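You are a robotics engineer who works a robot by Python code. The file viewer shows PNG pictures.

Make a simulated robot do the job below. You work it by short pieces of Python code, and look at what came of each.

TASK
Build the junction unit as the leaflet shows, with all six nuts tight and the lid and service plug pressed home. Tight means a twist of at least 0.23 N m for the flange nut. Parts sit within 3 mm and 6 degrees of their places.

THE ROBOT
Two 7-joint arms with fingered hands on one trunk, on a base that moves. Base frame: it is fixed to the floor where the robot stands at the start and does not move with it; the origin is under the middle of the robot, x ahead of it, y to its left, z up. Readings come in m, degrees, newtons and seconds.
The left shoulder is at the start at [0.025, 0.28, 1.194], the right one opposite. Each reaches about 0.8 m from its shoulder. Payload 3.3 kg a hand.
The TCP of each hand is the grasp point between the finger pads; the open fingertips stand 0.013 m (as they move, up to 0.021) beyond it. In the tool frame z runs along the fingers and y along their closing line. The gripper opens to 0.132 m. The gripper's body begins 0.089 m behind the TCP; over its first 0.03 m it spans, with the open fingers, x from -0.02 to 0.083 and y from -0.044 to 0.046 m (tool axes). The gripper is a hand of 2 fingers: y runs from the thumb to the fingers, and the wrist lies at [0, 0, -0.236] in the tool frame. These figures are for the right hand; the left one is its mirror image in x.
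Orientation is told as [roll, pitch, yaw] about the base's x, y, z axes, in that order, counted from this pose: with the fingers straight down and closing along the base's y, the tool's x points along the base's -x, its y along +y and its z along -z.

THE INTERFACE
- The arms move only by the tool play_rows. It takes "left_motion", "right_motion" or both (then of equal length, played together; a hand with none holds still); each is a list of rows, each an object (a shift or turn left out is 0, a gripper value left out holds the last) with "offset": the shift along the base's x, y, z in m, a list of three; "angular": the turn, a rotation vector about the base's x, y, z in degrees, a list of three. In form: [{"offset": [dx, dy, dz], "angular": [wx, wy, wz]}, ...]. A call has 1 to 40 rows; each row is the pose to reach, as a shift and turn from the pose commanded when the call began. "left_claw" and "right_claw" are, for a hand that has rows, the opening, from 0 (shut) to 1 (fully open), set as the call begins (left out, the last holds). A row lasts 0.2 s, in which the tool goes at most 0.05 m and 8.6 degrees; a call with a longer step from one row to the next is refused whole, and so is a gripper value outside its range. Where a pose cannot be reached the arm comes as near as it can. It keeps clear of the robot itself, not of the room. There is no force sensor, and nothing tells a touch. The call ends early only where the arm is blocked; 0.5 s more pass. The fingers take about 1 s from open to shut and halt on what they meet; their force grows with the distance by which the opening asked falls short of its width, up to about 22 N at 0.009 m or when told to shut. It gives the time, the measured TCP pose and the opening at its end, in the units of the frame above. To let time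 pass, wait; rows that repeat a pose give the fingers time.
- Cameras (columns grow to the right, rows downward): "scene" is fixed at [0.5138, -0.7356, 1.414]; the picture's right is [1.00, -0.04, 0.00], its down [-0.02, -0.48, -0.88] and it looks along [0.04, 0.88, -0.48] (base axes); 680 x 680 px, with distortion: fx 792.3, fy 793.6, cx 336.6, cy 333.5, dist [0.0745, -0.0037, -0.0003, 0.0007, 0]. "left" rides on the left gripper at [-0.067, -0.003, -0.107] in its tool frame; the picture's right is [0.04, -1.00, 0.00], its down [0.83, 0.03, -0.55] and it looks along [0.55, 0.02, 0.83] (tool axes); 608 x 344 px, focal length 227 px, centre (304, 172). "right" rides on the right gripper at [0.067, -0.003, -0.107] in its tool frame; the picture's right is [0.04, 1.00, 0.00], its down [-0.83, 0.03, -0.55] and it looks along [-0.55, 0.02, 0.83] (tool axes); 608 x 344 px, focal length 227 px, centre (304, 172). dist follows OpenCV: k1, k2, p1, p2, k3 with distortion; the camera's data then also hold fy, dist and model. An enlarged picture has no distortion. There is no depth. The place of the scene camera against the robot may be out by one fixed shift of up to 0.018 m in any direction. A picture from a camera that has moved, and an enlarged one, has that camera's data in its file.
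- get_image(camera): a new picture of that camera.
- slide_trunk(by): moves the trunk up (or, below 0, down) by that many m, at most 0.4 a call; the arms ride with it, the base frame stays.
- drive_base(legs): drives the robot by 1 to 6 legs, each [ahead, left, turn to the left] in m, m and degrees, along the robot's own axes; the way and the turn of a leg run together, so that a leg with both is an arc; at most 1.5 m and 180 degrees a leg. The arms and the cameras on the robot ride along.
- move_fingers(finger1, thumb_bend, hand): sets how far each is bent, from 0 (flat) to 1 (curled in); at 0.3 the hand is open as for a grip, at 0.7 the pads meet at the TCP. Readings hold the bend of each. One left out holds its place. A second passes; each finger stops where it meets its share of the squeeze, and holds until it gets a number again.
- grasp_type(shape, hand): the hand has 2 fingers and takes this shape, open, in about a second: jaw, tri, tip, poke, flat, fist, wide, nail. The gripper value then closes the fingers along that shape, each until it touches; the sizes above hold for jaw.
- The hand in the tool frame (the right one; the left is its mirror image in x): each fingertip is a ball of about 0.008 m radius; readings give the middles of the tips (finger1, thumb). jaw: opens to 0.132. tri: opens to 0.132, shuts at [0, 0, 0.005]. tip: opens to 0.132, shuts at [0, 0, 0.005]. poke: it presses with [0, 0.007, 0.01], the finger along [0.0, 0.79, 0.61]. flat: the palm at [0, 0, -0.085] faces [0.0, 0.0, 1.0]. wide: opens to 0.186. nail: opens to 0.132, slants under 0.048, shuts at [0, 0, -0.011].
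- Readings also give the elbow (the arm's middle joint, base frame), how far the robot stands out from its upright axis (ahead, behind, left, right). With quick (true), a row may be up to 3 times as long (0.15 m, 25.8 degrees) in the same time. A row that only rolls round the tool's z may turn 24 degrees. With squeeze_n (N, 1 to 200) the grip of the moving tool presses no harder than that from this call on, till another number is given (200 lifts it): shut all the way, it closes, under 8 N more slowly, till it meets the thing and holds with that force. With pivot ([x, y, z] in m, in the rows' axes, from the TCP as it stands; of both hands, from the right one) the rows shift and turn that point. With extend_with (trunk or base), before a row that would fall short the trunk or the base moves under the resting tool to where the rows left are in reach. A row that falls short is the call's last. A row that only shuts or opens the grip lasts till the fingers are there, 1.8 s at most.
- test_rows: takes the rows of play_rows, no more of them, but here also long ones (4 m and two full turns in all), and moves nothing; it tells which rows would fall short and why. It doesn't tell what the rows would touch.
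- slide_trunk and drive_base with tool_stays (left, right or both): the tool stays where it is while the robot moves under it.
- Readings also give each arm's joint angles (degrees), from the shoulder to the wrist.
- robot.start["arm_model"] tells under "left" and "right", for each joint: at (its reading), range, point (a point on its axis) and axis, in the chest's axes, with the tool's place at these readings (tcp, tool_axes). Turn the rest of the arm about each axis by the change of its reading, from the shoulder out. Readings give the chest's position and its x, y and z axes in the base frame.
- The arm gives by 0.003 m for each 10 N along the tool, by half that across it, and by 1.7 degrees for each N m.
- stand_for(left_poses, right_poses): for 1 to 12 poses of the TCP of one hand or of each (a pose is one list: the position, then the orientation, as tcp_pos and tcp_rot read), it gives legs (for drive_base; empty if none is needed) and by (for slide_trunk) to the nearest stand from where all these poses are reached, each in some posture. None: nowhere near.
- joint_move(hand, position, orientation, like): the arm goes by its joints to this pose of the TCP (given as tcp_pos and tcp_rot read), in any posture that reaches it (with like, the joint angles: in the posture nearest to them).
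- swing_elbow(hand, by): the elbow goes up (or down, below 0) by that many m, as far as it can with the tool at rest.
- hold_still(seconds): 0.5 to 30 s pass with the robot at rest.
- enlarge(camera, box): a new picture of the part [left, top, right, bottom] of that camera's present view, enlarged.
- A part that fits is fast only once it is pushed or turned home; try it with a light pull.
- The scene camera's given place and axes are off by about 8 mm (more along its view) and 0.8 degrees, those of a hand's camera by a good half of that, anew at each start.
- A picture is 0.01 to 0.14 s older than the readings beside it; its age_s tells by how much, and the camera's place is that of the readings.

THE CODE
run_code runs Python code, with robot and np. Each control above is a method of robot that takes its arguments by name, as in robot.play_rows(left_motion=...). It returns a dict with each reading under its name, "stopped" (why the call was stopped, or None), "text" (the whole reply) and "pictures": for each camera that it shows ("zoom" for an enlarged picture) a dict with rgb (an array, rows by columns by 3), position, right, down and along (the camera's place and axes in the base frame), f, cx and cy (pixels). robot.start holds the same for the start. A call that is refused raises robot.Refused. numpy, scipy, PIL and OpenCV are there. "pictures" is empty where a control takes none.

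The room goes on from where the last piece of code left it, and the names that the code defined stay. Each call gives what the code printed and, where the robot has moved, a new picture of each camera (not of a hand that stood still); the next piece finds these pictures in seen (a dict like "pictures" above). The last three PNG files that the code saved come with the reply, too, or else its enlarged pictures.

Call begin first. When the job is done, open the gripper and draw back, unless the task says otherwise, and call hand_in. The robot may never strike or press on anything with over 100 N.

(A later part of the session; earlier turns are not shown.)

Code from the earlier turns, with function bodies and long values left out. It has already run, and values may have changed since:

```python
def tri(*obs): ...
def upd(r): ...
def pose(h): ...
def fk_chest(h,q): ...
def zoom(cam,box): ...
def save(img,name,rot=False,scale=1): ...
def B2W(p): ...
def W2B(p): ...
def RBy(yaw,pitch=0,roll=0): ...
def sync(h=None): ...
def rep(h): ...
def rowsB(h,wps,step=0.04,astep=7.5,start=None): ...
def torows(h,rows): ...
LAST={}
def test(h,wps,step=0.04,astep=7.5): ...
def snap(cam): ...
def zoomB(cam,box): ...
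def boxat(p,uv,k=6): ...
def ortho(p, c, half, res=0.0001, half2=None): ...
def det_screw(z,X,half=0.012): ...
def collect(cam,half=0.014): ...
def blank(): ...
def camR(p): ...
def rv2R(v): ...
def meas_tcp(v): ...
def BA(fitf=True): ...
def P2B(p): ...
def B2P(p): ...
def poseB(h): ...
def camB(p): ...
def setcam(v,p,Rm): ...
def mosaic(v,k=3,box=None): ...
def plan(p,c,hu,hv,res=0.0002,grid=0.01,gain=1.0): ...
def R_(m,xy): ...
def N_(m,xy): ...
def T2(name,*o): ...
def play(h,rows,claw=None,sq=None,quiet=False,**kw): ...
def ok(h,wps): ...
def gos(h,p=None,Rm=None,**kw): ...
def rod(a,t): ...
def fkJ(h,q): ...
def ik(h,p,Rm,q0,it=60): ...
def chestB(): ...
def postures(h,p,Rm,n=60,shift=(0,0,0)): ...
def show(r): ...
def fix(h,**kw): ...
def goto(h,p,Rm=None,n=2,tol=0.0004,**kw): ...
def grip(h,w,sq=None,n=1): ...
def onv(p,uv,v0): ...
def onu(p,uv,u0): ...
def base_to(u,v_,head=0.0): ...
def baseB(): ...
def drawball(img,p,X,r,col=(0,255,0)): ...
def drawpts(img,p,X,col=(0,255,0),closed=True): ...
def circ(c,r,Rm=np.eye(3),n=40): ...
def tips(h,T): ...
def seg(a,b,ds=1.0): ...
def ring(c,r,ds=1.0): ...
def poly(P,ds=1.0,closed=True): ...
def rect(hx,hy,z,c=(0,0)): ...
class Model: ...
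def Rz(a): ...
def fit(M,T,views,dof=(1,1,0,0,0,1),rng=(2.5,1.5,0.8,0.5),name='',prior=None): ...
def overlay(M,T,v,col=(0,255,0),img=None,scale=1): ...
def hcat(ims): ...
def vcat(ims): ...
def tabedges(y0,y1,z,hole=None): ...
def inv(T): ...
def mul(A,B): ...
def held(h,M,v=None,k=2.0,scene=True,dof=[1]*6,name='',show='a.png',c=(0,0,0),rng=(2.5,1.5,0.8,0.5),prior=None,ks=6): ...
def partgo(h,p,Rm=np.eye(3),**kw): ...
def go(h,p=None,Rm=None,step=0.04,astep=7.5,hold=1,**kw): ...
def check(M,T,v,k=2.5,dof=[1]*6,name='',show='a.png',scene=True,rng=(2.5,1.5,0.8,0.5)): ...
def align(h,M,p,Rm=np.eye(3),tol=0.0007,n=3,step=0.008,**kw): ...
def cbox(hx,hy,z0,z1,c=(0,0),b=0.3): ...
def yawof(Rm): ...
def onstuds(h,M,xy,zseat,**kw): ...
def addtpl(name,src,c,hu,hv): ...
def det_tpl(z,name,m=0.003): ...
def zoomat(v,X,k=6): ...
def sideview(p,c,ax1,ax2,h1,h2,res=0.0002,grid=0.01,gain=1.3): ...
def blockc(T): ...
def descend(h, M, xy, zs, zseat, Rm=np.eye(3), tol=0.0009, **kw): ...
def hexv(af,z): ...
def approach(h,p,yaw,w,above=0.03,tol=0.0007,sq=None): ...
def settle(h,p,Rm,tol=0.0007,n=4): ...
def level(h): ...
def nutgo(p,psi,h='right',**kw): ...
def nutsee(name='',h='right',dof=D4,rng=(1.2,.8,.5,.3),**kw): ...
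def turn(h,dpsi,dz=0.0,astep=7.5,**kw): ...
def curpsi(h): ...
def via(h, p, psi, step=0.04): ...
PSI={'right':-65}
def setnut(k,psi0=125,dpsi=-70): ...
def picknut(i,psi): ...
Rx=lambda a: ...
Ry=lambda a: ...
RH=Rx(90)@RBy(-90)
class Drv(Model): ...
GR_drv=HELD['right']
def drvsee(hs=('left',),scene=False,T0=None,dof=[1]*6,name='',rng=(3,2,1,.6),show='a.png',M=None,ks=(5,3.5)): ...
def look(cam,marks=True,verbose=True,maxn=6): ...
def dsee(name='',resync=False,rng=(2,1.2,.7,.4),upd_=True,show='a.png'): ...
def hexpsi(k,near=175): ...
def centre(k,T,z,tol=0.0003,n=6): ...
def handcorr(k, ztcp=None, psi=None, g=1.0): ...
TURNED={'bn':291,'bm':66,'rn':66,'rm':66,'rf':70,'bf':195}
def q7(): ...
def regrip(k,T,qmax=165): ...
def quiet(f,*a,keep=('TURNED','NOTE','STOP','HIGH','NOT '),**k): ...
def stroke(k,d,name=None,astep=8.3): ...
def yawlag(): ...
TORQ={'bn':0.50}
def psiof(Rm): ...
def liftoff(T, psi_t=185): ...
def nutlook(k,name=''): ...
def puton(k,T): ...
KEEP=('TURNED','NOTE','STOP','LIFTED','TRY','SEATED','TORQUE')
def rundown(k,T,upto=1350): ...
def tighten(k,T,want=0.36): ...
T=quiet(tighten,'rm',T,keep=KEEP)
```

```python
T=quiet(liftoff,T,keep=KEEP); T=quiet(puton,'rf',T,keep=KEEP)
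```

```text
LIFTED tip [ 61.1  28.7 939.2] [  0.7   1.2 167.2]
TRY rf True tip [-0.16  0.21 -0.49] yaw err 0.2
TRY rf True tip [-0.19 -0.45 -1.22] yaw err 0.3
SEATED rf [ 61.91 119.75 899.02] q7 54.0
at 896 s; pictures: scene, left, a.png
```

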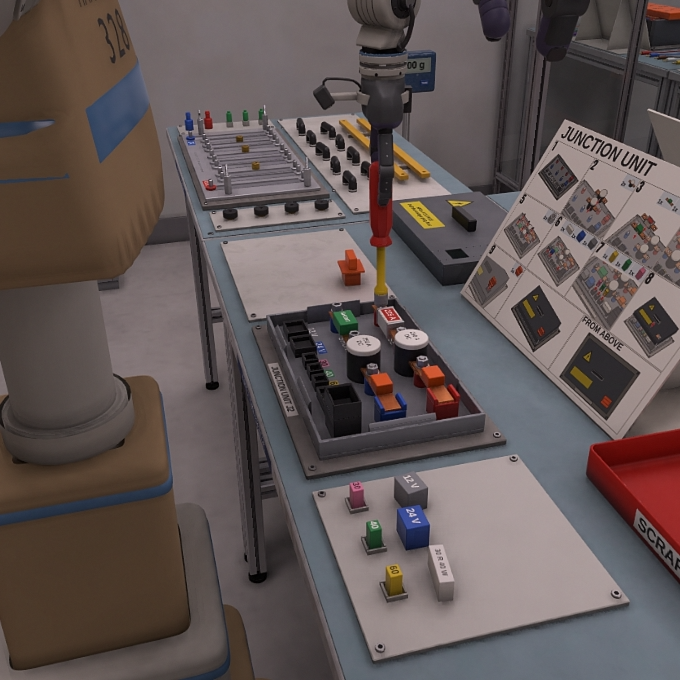

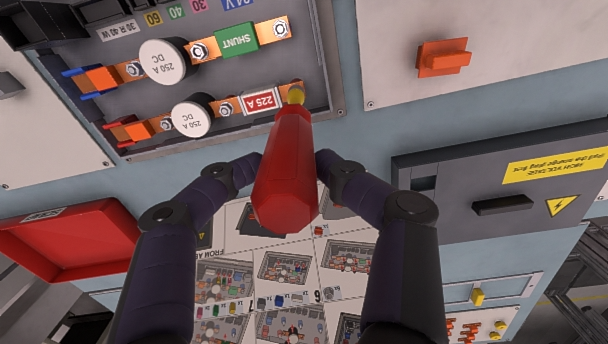

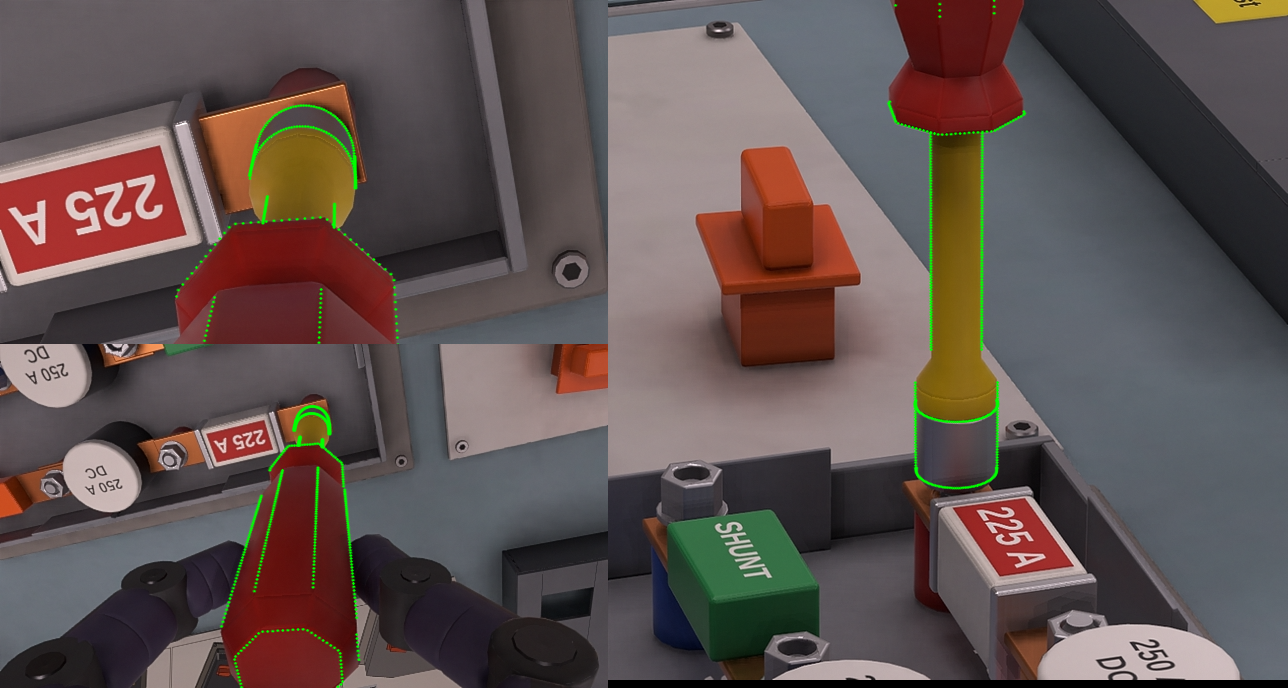

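```python
T=quiet(rundown,'rf',T,keep=KEEP); T=quiet(tighten,'rf',T,keep=KEEP)
print(TURNED,TORQ)
```

```text
TURNED 284 tip z 899.03 hand lag -0.33 driver lag in hand 2.0 driver yaw -132.8 tilt [-0.8  0.1] open 0.0266 q7 -156.5
   TURNED 597 tip z 896.96 hand lag -0.21 driver lag in hand 0.7 driver yaw -85.1 tilt [-0.   0.3] open 0.0276 q7 -153.5
   TURNED 913 tip z 896.60 hand lag -0.20 driver lag in hand 0.2 driver yaw -39.8 tilt [ 0.5 -0.2] open 0.0239 q7 -152.8
   TURNED 1229 tip z 894.84 hand lag -0.31 driver lag in hand 0.2 driver yaw 4.9 tilt [-0.  -0.3] open 0.0249 q7 -153.0
   TURNED 1259 tip z 894.79 hand lag -0.12 driver lag in hand 0.4 driver yaw -23.9 tilt [ 0.2 -0.3] open 0.0248 q7 82.5
   TURNED 1289 tip z 894.85 hand lag 0.18 driver lag in hand 0.1 driver yaw -53.9 tilt [-0.  -0.3] open 0.0247 q7 54.0
   TURNED 1304 tip z 894.82 hand lag -0.12 driver lag in hand 0.0 driver yaw -69.3 tilt [ 0.1 -0.4] open 0.0247 q7 39.7
   TURNED 1334 tip z 894.65 hand lag 0.21 driver lag in hand -0.3 driver yaw -99.3 tilt [-0.2  0. ] open 0.0247 q7 10.9
   TURNED 1349 tip z 894.68 hand lag -0.18 driver lag in hand -1.8 driver yaw -116.2 tilt [-0.1 -0.3] open 0.0247 q7 -3.5
   TURNED 1379 tip z 894.46 hand lag -0.26 driver lag in hand 0.6 driver yaw -143.8 tilt [-0. -0.] open 0.0247 q7 -34.0
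   TURNED 1409 tip z 894.49 hand lag -0.24 driver lag in hand 0.9 driver yaw -173.5 tilt [0.1 0.1] open 0.0247 q7 -65.2
   TURNED 1439 tip z 894.37 hand lag 0.16 driver lag in hand 2.0 driver yaw 158.0 tilt [ 0.2 -0.1] open 0.0247 q7 -93.6
   TURNED 1454 tip z 894.29 hand lag 0.09 driver lag in hand 2.2 driver yaw 143.2 tilt [-0.1  0.5] open 0.0247 q7 -108.8
   TURNED 1469 tip z 894.24 hand lag 0.29 driver lag in hand 2.6 driver yaw 128.8 tilt [0.2 0.6] open 0.0247 q7 -124.2
   TURNED 1484 tip z 894.28 hand lag 0.17 driver lag in hand 3.0 driver yaw 114.1 tilt [0.5 0.4] open 0.0247 q7 -138.4
   TURNED 1499 tip z 894.27 hand lag 0.49 driver lag in hand 3.7 driver yaw 106.8 tilt [ 0.2 -0.2] open 0.0259 q7 73.4
TORQUE rf lag loaded 0.49 released -0.07 base -0.26 -> 0.33 N m tip z 894.05
   TURNED 1514 tip z 894.11 hand lag 0.55 driver lag in hand 4.9 driver yaw 99.9 tilt [0.2 0. ] open 0.0269 q7 65.5
TORQUE rf lag loaded 0.55 released -0.19 base -0.26 -> 0.44 N m tip z 894.05
{'bn': 1506.6, 'bm': 66, 'rn': np.float64(1500.0), 'rm': np.float64(1500.0), 'rf': 1513.8, 'bf': 195} {'bn': 0.5, 'rn': np.float64(0.41412726680671), 'rm': np.float64(0.38518057538976413), 'rf': np.float64(0.4387063512738885)}
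at 1005 s; pictures: scene, left, a.png
```

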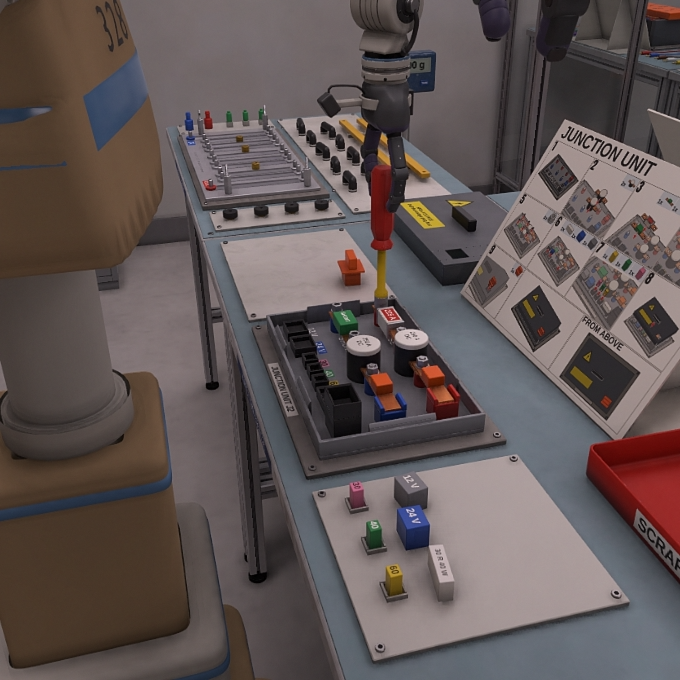

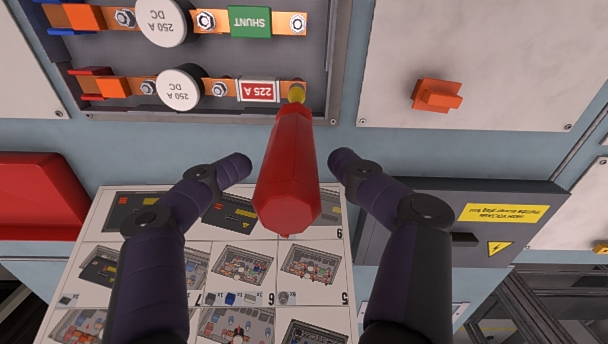

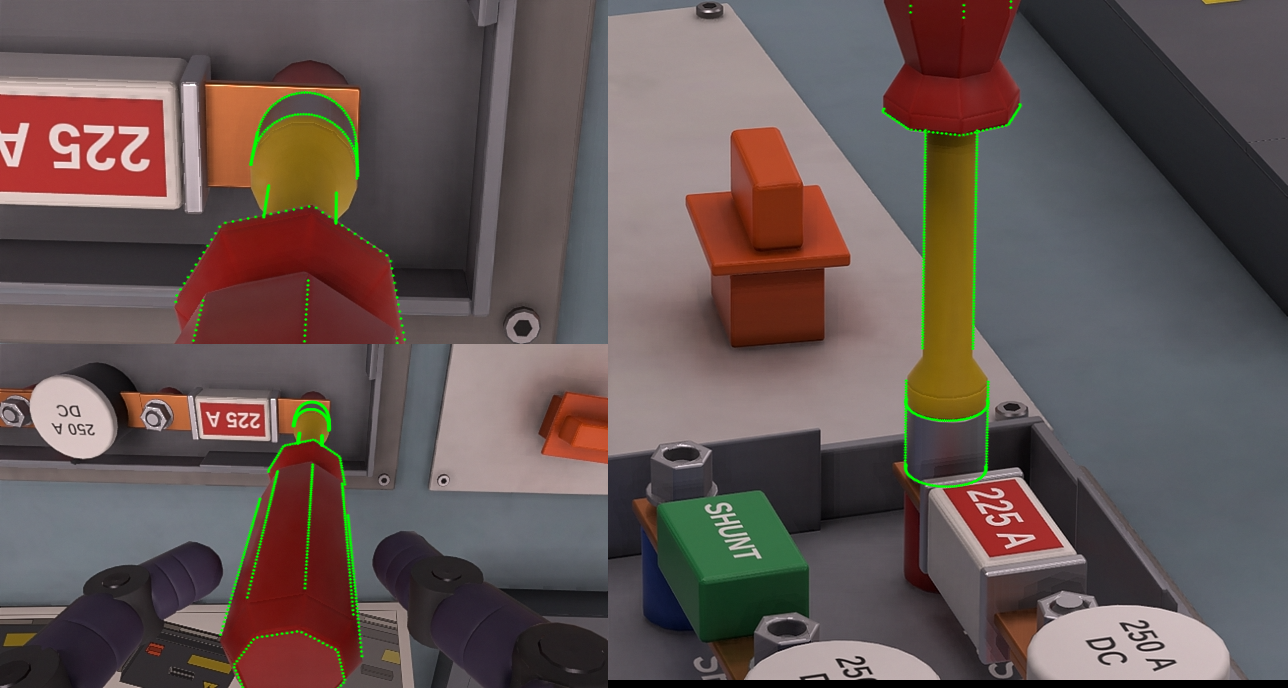

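```python
T=quiet(liftoff,T,keep=KEEP); T=quiet(puton,'bf',T,keep=KEEP)
```

```text
LIFTED tip [ 61.9 121.  937.9] [  0.1  -1.9 167.2]
TRY bf False tip [-0.32  0.16 -2.37] yaw err 0.6
SEATED bf [ -3.97 120.23 898.66] q7 66.8
at 1019 s; pictures: scene, left, a.png
```

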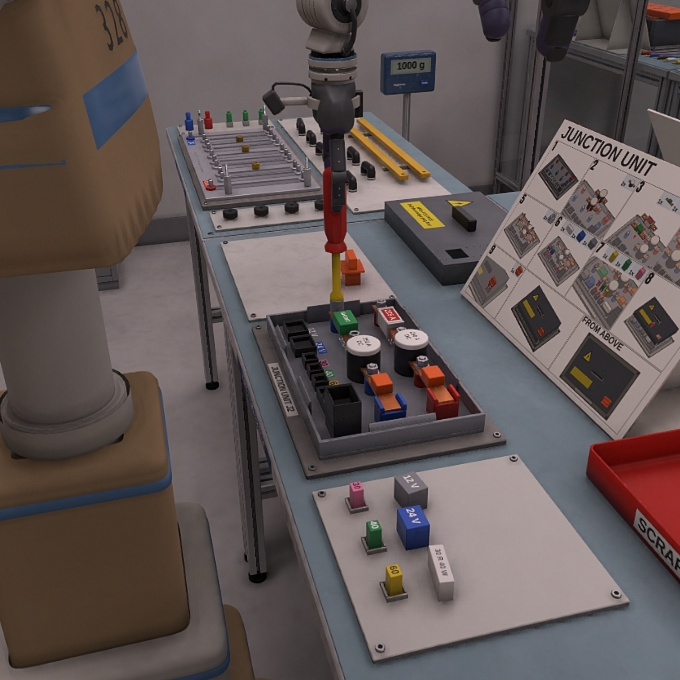

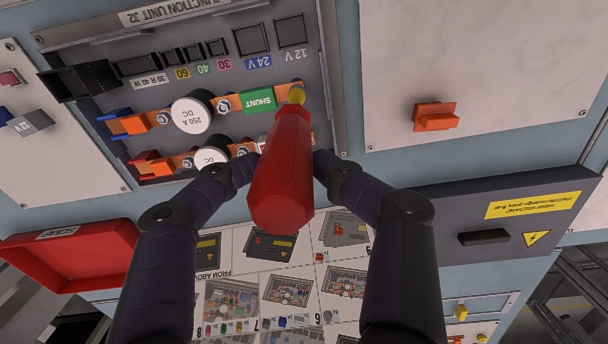

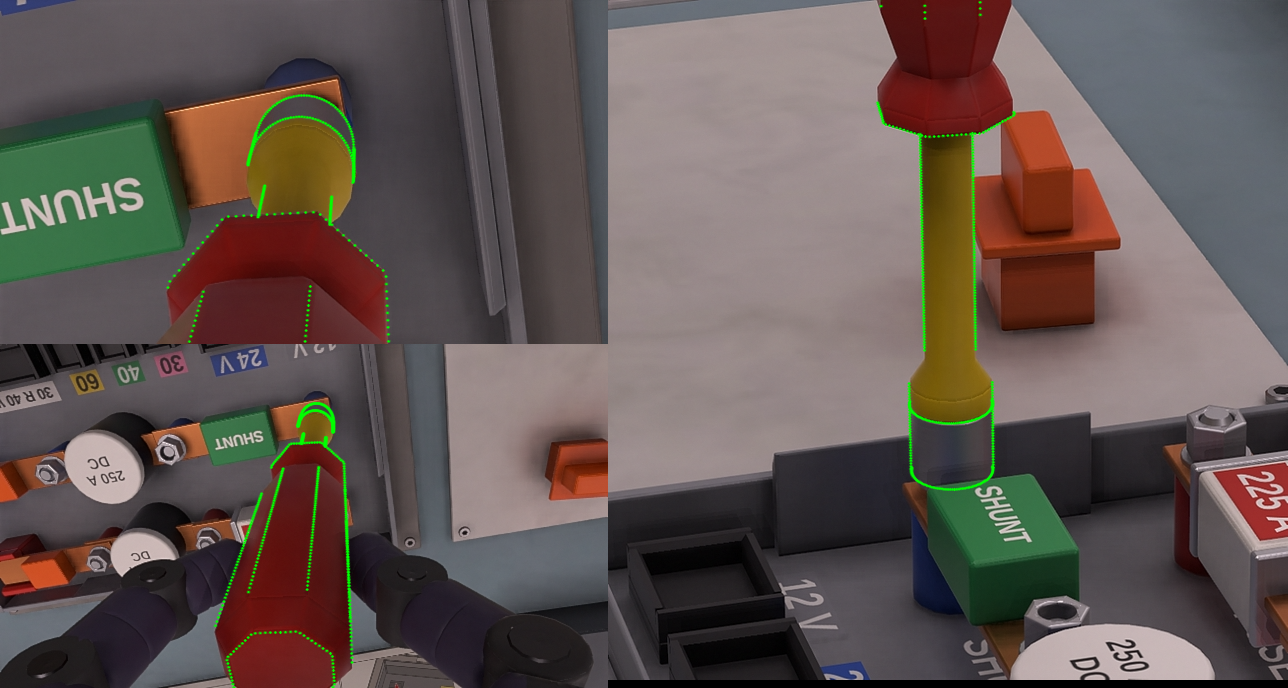

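```python
T=quiet(rundown,'bf',T,keep=KEEP); T=quiet(tighten,'bf',T,keep=KEEP)
print(TURNED,TORQ)
```

```text
TURNED 422 tip z 897.48 hand lag 0.22 driver lag in hand 1.2 driver yaw -143.3 tilt [-0.  0.] open 0.0242 q7 -157.7
   TURNED 736 tip z 896.48 hand lag 0.05 driver lag in hand 0.9 driver yaw -97.0 tilt [0.3 0.3] open 0.0254 q7 -155.9
   TURNED 1052 tip z 895.74 hand lag 0.10 driver lag in hand 0.7 driver yaw -52.5 tilt [0.3 0.4] open 0.0262 q7 -156.3
   TURNED 1193 tip z 895.17 hand lag -0.00 driver lag in hand -0.9 driver yaw 165.6 tilt [0.2 0.8] open 0.0266 q7 17.1
   TURNED 1329 tip z 894.48 hand lag -0.10 driver lag in hand 0.7 driver yaw 31.0 tilt [0.2 0.1] open 0.0266 q7 -118.7
   TURNED 1359 tip z 894.62 hand lag -0.02 driver lag in hand 0.4 driver yaw 1.6 tilt [-0.1  0.3] open 0.0262 q7 75.0
   TURNED 1389 tip z 894.44 hand lag 0.22 driver lag in hand -0.6 driver yaw -29.2 tilt [0.4 0.4] open 0.0262 q7 45.1
   TURNED 1419 tip z 894.47 hand lag 0.18 driver lag in hand -0.2 driver yaw -58.8 tilt [-0.1 -0.4] open 0.0262 q7 16.6
   TURNED 1449 tip z 894.50 hand lag 0.30 driver lag in hand 1.7 driver yaw -86.8 tilt [-0.1 -0.2] open 0.0262 q7 -13.2
   TURNED 1464 tip z 894.33 hand lag 0.36 driver lag in hand 3.6 driver yaw -99.9 tilt [-0.3 -0.1] open 0.0262 q7 -27.6
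   TURNED 1479 tip z 894.35 hand lag 0.65 driver lag in hand 4.6 driver yaw -113.6 tilt [-0.1 -0.1] open 0.026 q7 -42.2
   TURNED 1494 tip z 894.34 hand lag 0.79 driver lag in hand 5.9 driver yaw -127.1 tilt [-0.1 -0.1] open 0.026 q7 -57.0
TORQUE bf lag loaded 0.79 released 0.07 base 0.05 -> 0.42 N m tip z 894.15
{'bn': 1506.6, 'bm': 66, 'rn': np.float64(1500.0), 'rm': np.float64(1500.0), 'rf': 1513.8, 'bf': np.float64(1494.4801076861172)} {'bn': 0.5, 'rn': np.float64(0.41412726680671), 'rm': np.float64(0.38518057538976413), 'rf': np.float64(0.4387063512738885), 'bf': np.float64(0.4222545261898125)}
at 1106 s; pictures: scene, left, a.png
```

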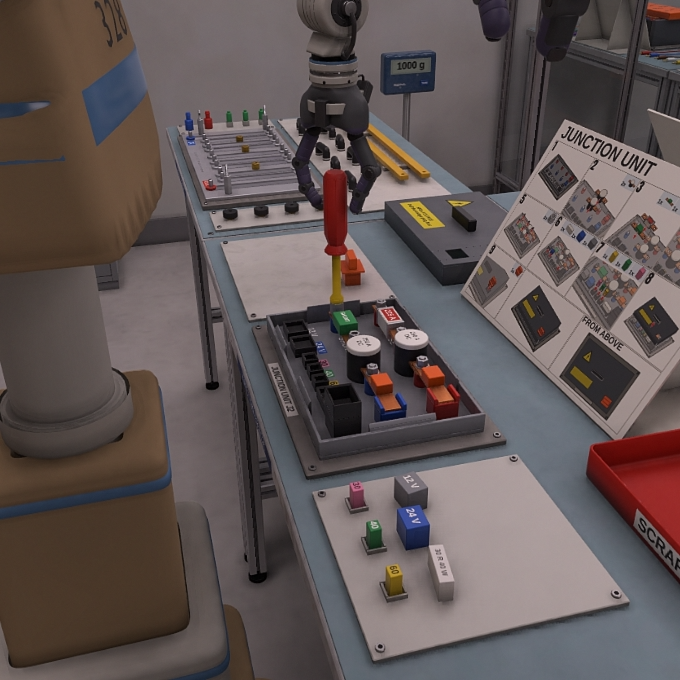

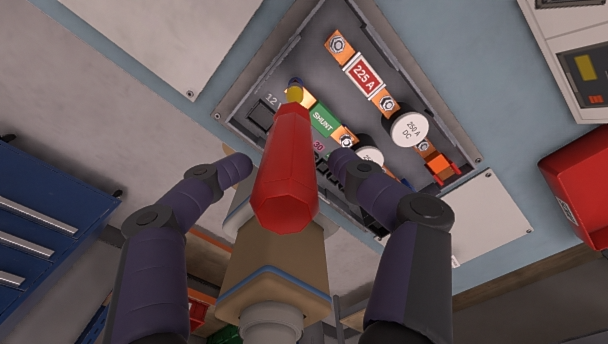

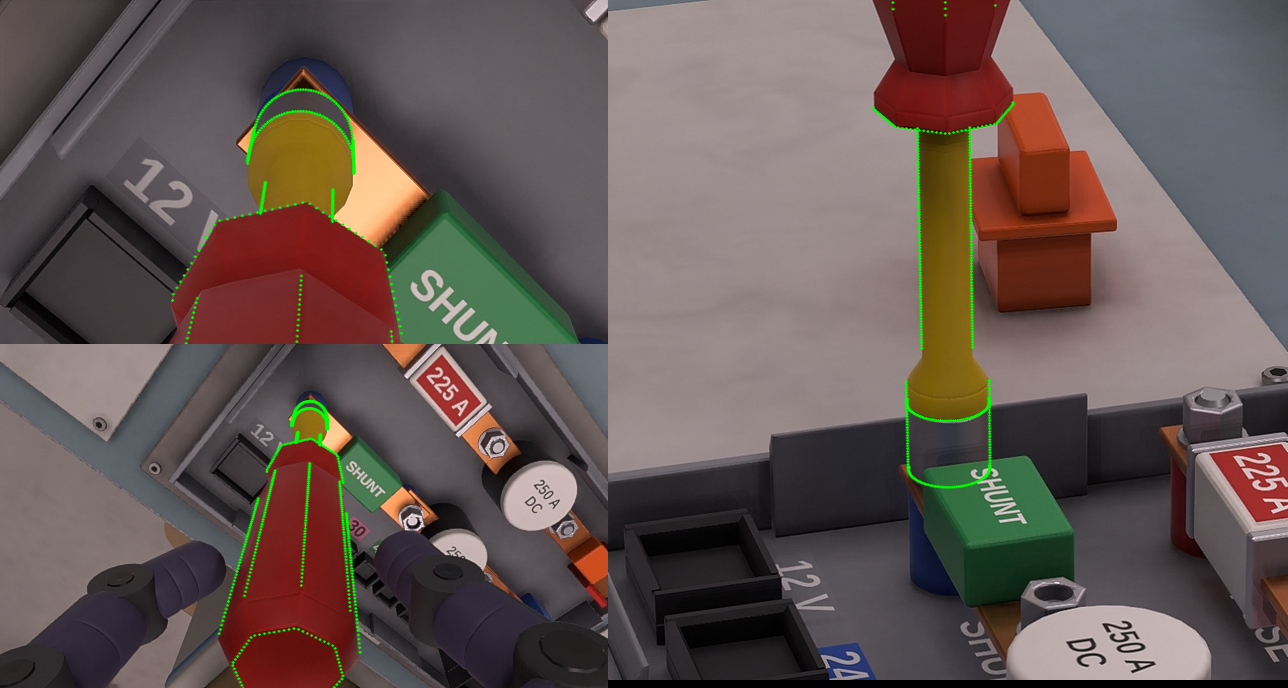

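```python
T=quiet(liftoff,T,keep=KEEP); T=quiet(puton,'bm',T,keep=KEEP)
```

```text
LIFTED tip [ -6.3 120.4 938.1] [  1.2  -0.4 167. ]
TRY bm False tip [ 0.06  0.05 -2.14] yaw err -0.0
SEATED bm [ -3.72  30.2  899.33] q7 122.2
at 1125 s; pictures: scene, left, a.png
```

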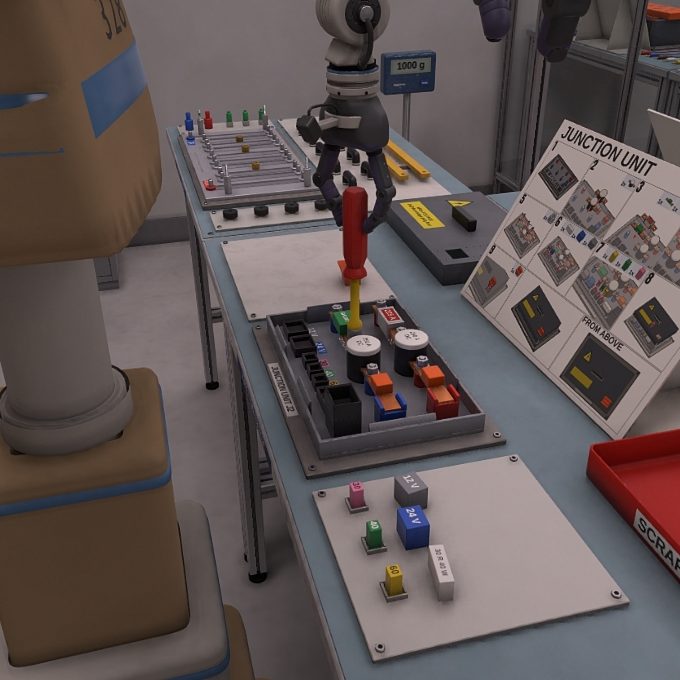

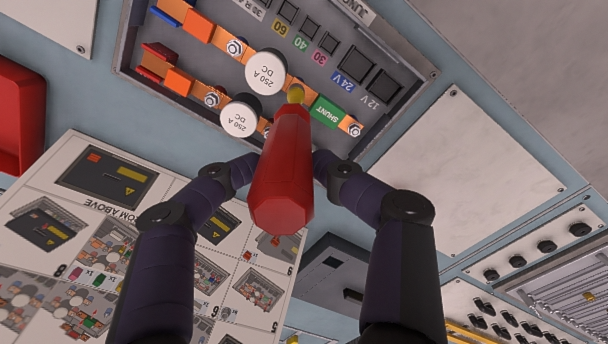

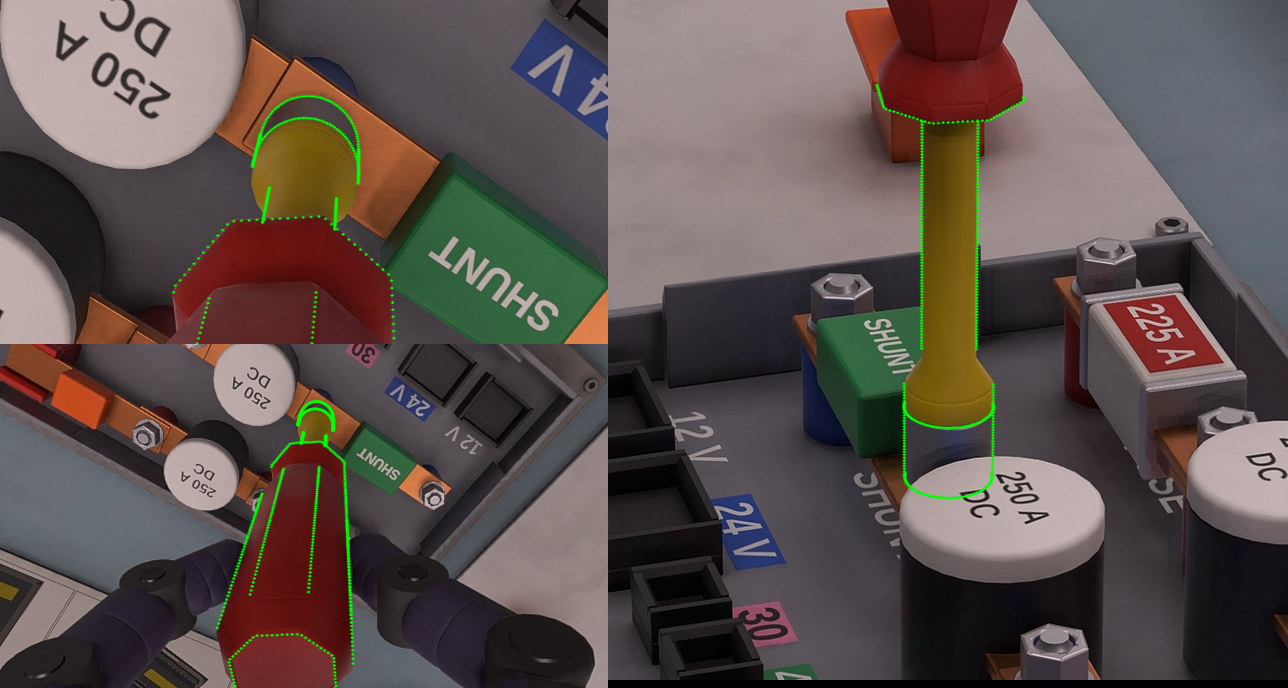

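```python
T=quiet(rundown,'bm',T,keep=KEEP); T=quiet(tighten,'bm',T,keep=KEEP)
print(TURNED,TORQ)
```

```text
TURNED 348 tip z 898.08 hand lag -0.28 driver lag in hand 1.0 driver yaw -19.7 tilt [0.  0.2] open 0.0255 q7 -153.5
   TURNED 664 tip z 897.45 hand lag -0.47 driver lag in hand 0.4 driver yaw 25.0 tilt [0.6 0.2] open 0.0256 q7 -153.9
   TURNED 980 tip z 895.70 hand lag -0.48 driver lag in hand 0.2 driver yaw 69.8 tilt [0.9 0.9] open 0.025 q7 -154.5
   TURNED 1192 tip z 895.88 hand lag -0.48 driver lag in hand -0.8 driver yaw -142.4 tilt [ 0.4 -0.3] open 0.0272 q7 -51.0
   TURNED 1301 tip z 895.81 hand lag -0.32 driver lag in hand 0.3 driver yaw 109.8 tilt [ 0.5 -0.1] open 0.0272 q7 -159.0
   TURNED 1331 tip z 895.53 hand lag -0.19 driver lag in hand 0.4 driver yaw 81.3 tilt [0.5 0.1] open 0.0244 q7 121.1
   TURNED 1350 tip z 894.73 hand lag -0.35 driver lag in hand 0.1 driver yaw 61.6 tilt [0.4 0. ] open 0.0245 q7 101.8
   TURNED 1380 tip z 894.36 hand lag -0.22 driver lag in hand 0.2 driver yaw 31.8 tilt [0.  0.5] open 0.0244 q7 72.9
   TURNED 1410 tip z 894.34 hand lag 0.01 driver lag in hand -0.7 driver yaw 1.2 tilt [0.  0.2] open 0.0245 q7 43.8
   TURNED 1425 tip z 894.31 hand lag 0.09 driver lag in hand -0.1 driver yaw -13.2 tilt [0.1 0.4] open 0.0245 q7 29.7
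   TURNED 1440 tip z 894.28 hand lag 0.07 driver lag in hand 1.0 driver yaw -27.1 tilt [-0.   0.5] open 0.0245 q7 15.4
   TURNED 1455 tip z 894.20 hand lag 0.12 driver lag in hand 2.9 driver yaw -40.2 tilt [0.  0.3] open 0.0245 q7 0.8
   TURNED 1470 tip z 894.36 hand lag 0.12 driver lag in hand 3.5 driver yaw -54.6 tilt [0.4 0.2] open 0.0245 q7 -13.4
   TURNED 1485 tip z 894.28 hand lag 0.45 driver lag in hand 4.3 driver yaw -68.4 tilt [0.3 0.3] open 0.0245 q7 -28.5
TORQUE bm lag loaded 0.45 released -0.20 base -0.35 -> 0.38 N m tip z 894.20
{'bn': 1506.6, 'bm': np.float64(1485.0), 'rn': np.float64(1500.0), 'rm': np.float64(1500.0), 'rf': 1513.8, 'bf': np.float64(1494.4801076861172)} {'bn': 0.5, 'rn': np.float64(0.41412726680671), 'rm': np.float64(0.38518057538976413), 'rf': np.float64(0.4387063512738885), 'bf': np.float64(0.4222545261898125), 'bm': np.float64(0.382902215143575)}
at 1219 s; pictures: scene, left, a.png
```

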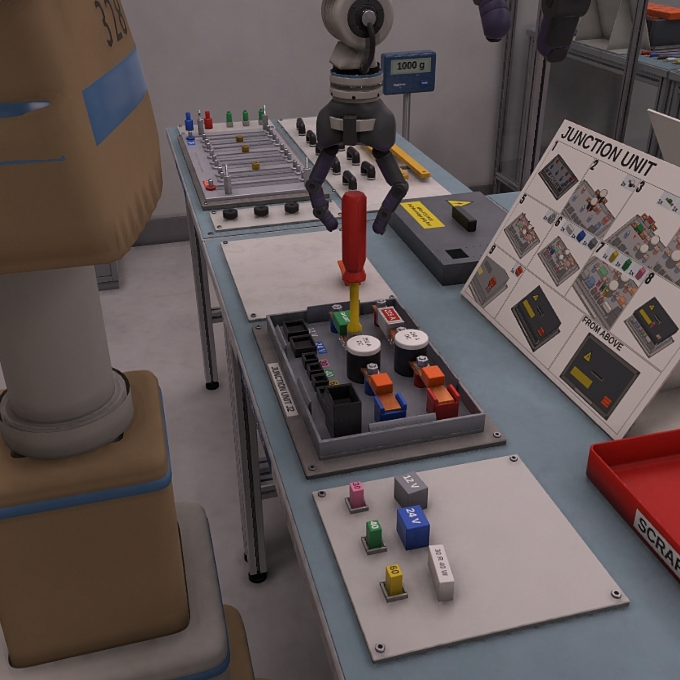

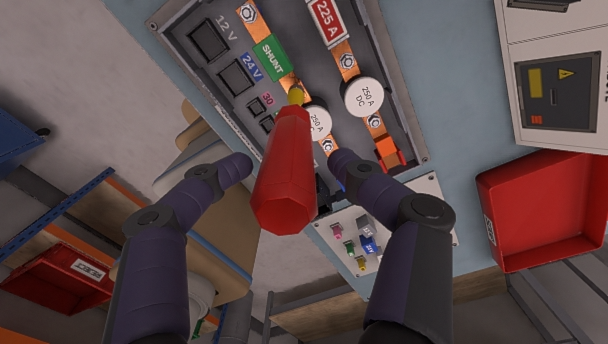

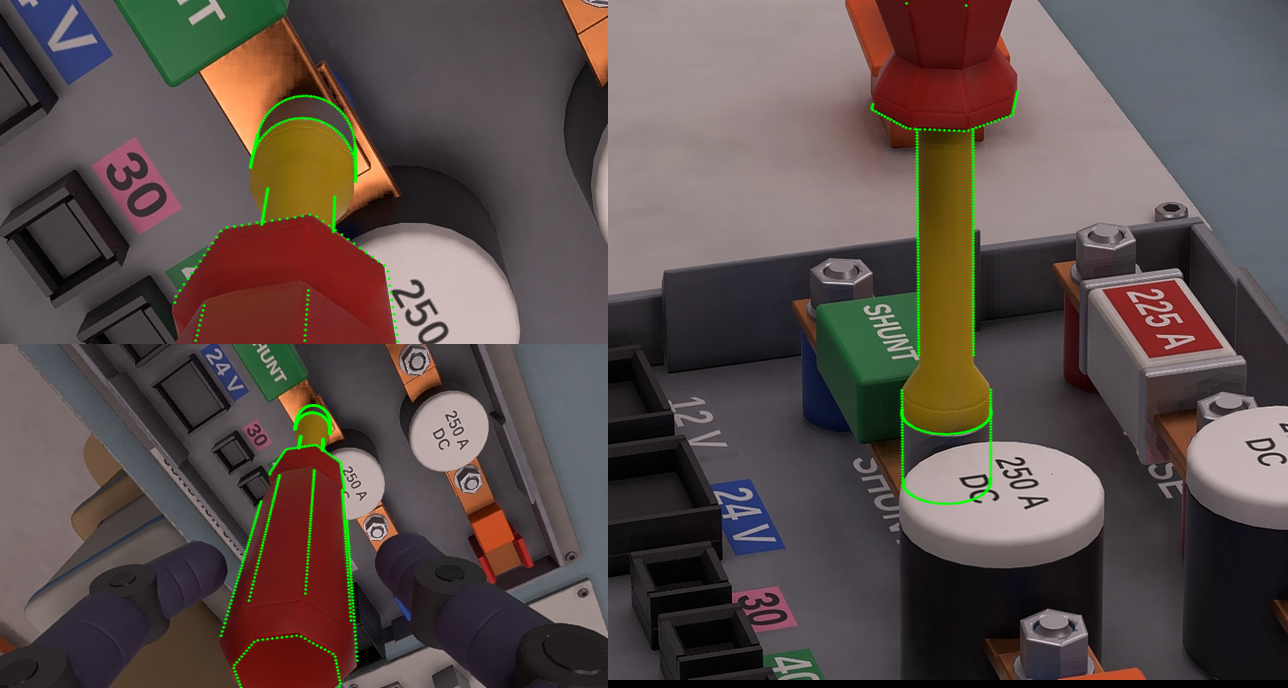

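```python
import inspect
T=quiet(liftoff,T,keep=KEEP)
PSI['left']=curpsi('left')%360; print(PSI['left'],q7())
via('left',[-0.006,-0.04,1.20],90)
rep('left')
show(upd(robot.slide_trunk(by=-0.08)));sync()
base_to(-0.39,-0.03);v=fix('left');rep('left');rep('right');print(chestB()[0])
```

```text
LIFTED tip [ -3.1  30.3 938.9] [  0.3   0.1 166.9]
202.4598372437999 110.0
l t1231 p [-0.0079 -0.0423  1.2001] rpy [ 0.   0.  90.3] err mm [-1.9 -2.3  0.1] deg [0.   0.   0.34] open 0.0251 q [122.0, 7.0, -112.2, 104.4, -64.6, 26.2, 7.6]
t 1232.8 None [] chest [-0.3524 -0.1403  1.3407] head -0.06001848471354165 [-0.621, 0.14]
base [-0.3894 -0.0265 -0.06  ] None
loc l t12,t24 p [ -40.6   69.6 1120.4] rpy [ 0.04  0.1  90.7 ] vs read [-0.1  0.1  0. ] vs cmd [ 0.1  0.8 -0.1] res 0.1
l t1235 p [-0.0406  0.0688  1.1205] rpy [-0.   0.2 90.7] err mm [-0.1 -0.8  0.1] deg [-0.1  -0.04  0.04] open 0.0251 q [110.3, 9.2, -96.0, 101.1, -83.3, 18.7, 2.7]
r t1235 p [-0.0729 -0.3233  1.2698] rpy [0.2 0.3 0.2] err mm [0. 0. 0.] deg [0. 0. 0.] open 0.0511 q [151.3, 36.9, -120.2, 112.7, -83.7, 46.9, 65.1]
[-0.3858 -0.0307  1.3397]
at 1235 s; pictures: scene, right, left, a.png
```

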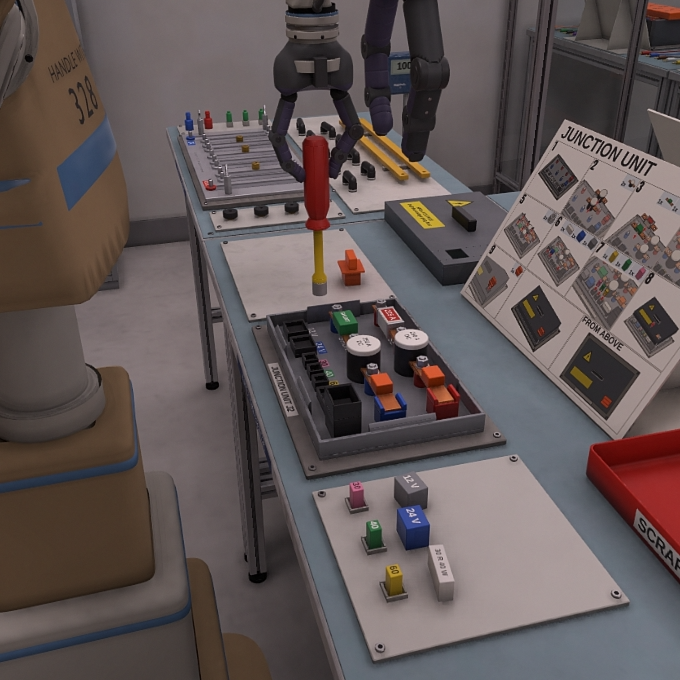

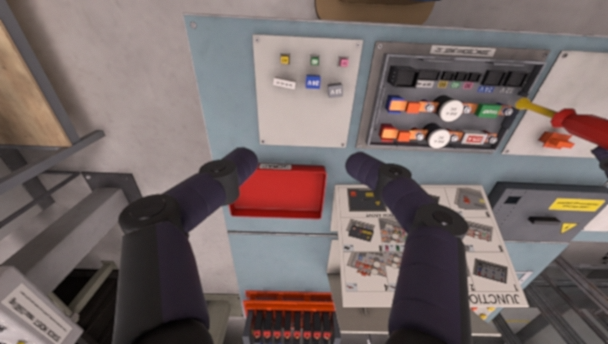

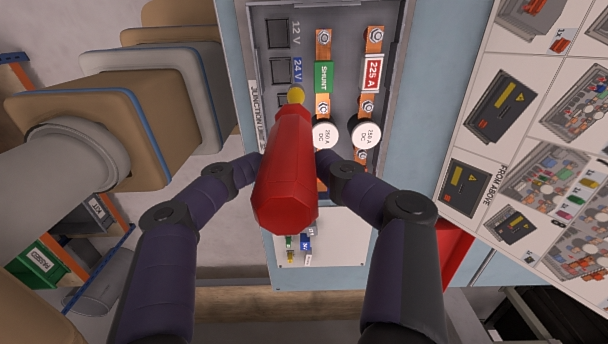

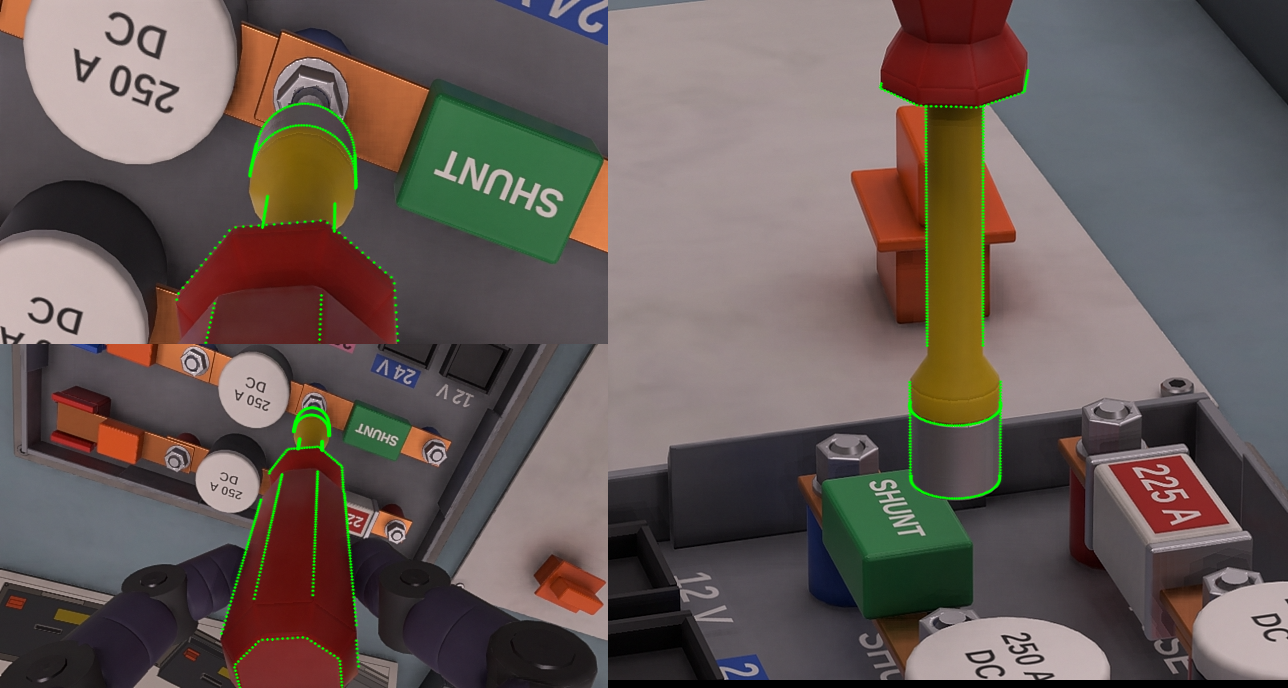

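```python
go('left',[-0.04,0.035,1.12],RBy(90),quiet=True)
T=dsee('ho',True,rng=(3,2,1,.6))
Tw=mul((np.array([-0.04,0.03,1.08]),RH),GR_drv)
print('wanted yaw',yawof(Tw[1]),'now',yawof(T[1]),Tw[0])
print(test('right',[([-0.04,-0.3,1.15],RBy(-45)),([-0.04,-0.3,1.08],RBy(-90)),([-0.04,-0.15,1.08],RH),([-0.04,0.03,1.08],RH)]))
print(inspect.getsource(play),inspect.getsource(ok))
```

```text
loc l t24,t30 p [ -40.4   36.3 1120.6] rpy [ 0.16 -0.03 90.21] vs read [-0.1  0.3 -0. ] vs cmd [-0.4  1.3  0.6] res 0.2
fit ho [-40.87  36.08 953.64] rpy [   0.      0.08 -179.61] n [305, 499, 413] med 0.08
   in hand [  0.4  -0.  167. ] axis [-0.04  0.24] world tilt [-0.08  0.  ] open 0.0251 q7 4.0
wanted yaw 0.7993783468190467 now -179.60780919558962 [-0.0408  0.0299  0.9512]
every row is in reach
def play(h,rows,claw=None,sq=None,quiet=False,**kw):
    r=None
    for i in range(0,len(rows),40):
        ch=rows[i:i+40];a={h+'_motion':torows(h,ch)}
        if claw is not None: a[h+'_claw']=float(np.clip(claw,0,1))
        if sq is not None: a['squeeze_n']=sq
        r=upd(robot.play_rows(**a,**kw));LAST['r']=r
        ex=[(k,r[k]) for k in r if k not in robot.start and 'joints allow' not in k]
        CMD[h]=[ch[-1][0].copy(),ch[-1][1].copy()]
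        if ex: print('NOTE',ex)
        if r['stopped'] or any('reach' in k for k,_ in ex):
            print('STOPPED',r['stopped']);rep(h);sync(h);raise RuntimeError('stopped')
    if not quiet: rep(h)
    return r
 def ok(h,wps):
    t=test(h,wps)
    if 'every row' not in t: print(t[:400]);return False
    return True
at 1236 s; pictures: scene, left, a.png
```

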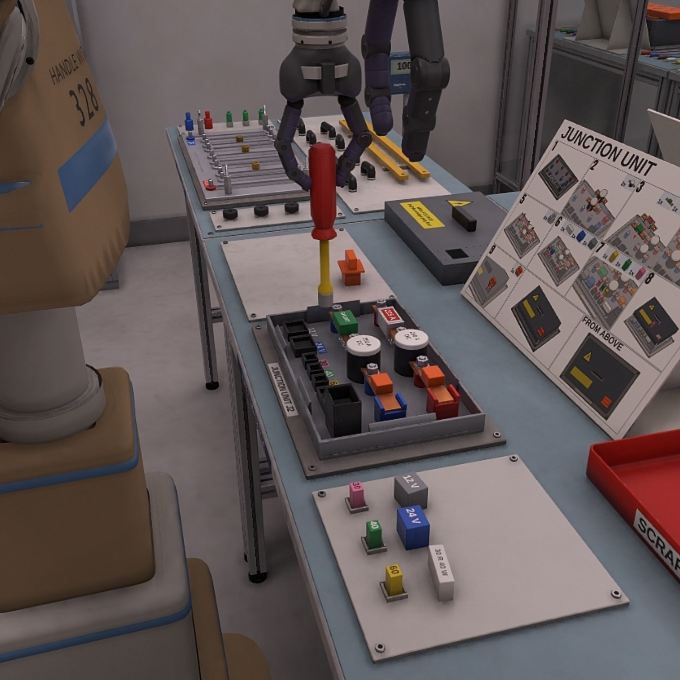

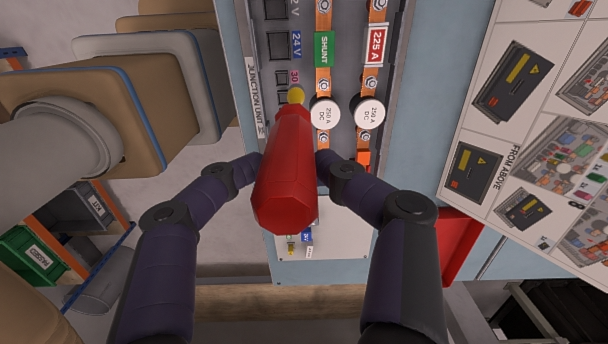

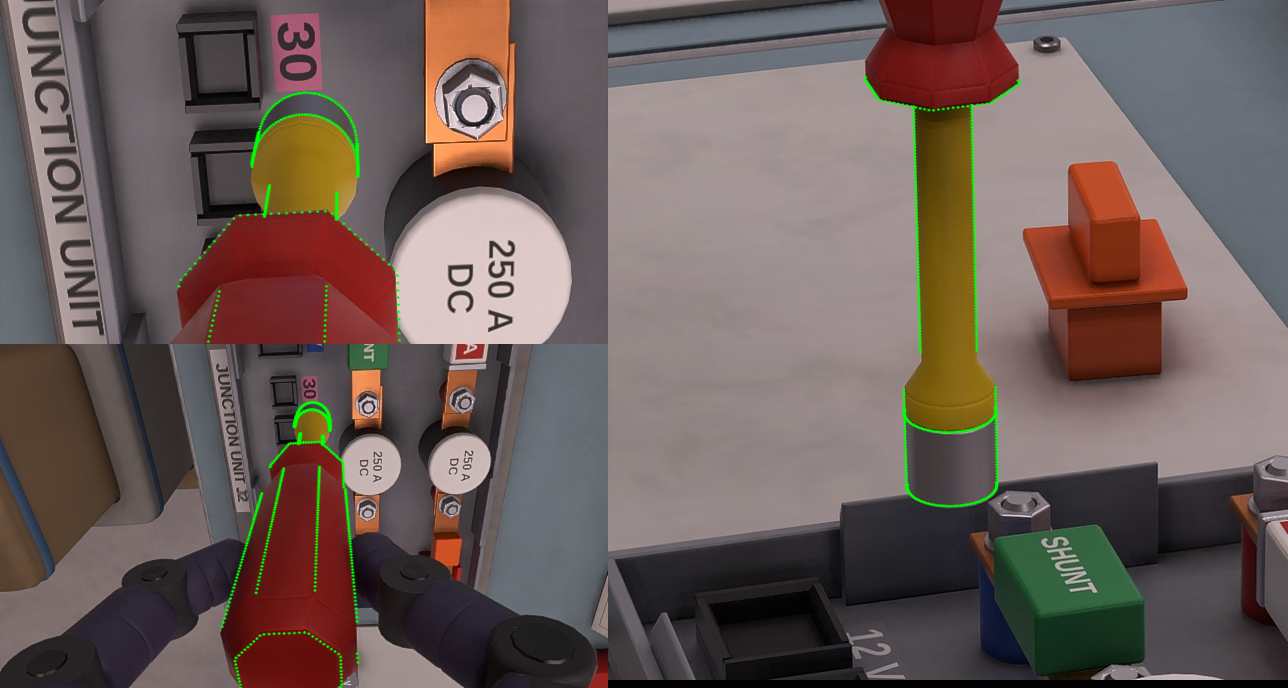

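```python
PSI['left']=90;via('left',[-0.04,0.035,1.12],240)
T=dsee('ho',True,rng=(3,2,1,.6))
Rh2=Rz(-30)@RH;d=Rh2[:,2];print(d)
pg=T[0]+T[1]@[0,0,0.129]
wps=[([-0.04,-0.3,1.15],RBy(-45)),([-0.04,-0.3,1.08],RBy(-90)),([-0.04,-0.15,1.08],RH),(pg-d*0.12,Rh2),(pg-d*0.06,Rh2)]
print(test('right',wps+[(pg,Rh2)]))
if ok('right',wps+[(pg,Rh2)]):
    rows=rowsB('right',wps);play('right',rows+[rows[-1]])
    v=fix('right')
    T,V=drvsee(('left','right'),scene=True,name='both')
```

```text
loc l t60,t40,t30,U2,L1 p [ -40.9   33.9 1119.4] rpy [  -0.35    0.2  -120.18] vs read [-0.1  0.7 -0.6] vs cmd [-0.9 -1.1 -0.6] res 0.3
fit ho [-42.33  35.7  952.3 ] rpy [  0.17   1.16 -28.37] n [299, 525, 414] med 0.06
   in hand [  0.2  -1.1 167.1] axis [0.07 0.81] world tilt [ 0.94 -0.7 ] open 0.0251 q7 155.5
[ 0.5    0.866 -0.   ]
every row is in reach
r t1248 p [-0.0716 -0.0184  1.082 ] rpy [-64.2  89.9 175.9] err mm [-1.4 -0.6  0.7] deg [0.01 0.1  0.14] open 0.051 q [39.7, 38.9, -104.6, 120.5, 36.6, -7.1, 122.5]
loc r t60,t40,t30,U2,L1,L3 p [ -71.   -16.9 1082.4] rpy [ -56.63   89.9  -176.52] vs read [ 0.1  0.8 -0. ] vs cmd [-0.8  0.9  1.1] res 0.6
loc l t60,t40,t30,U2,L1 p [ -41.2   33.7 1120. ] rpy [  -0.35    0.2  -120.22] vs read [-0.3  0.1 -0.2] vs cmd [-0.3 -0.3  0.6] res 0.2
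loc r t60,t40,t30,U2,L1,L3 p [ -71.   -16.9 1082.4] rpy [ -56.64   89.9  -176.53] vs read [ 0.1  0.8 -0. ] vs cmd [-0. -0.  0.] res 0.6
fit both [-42.81  35.54 952.95] rpy [  0.13   1.27 -28.28] n [317, 551, 282, 323, 321] med 0.07
at 1248 s; pictures: scene, right, left, a.png
```

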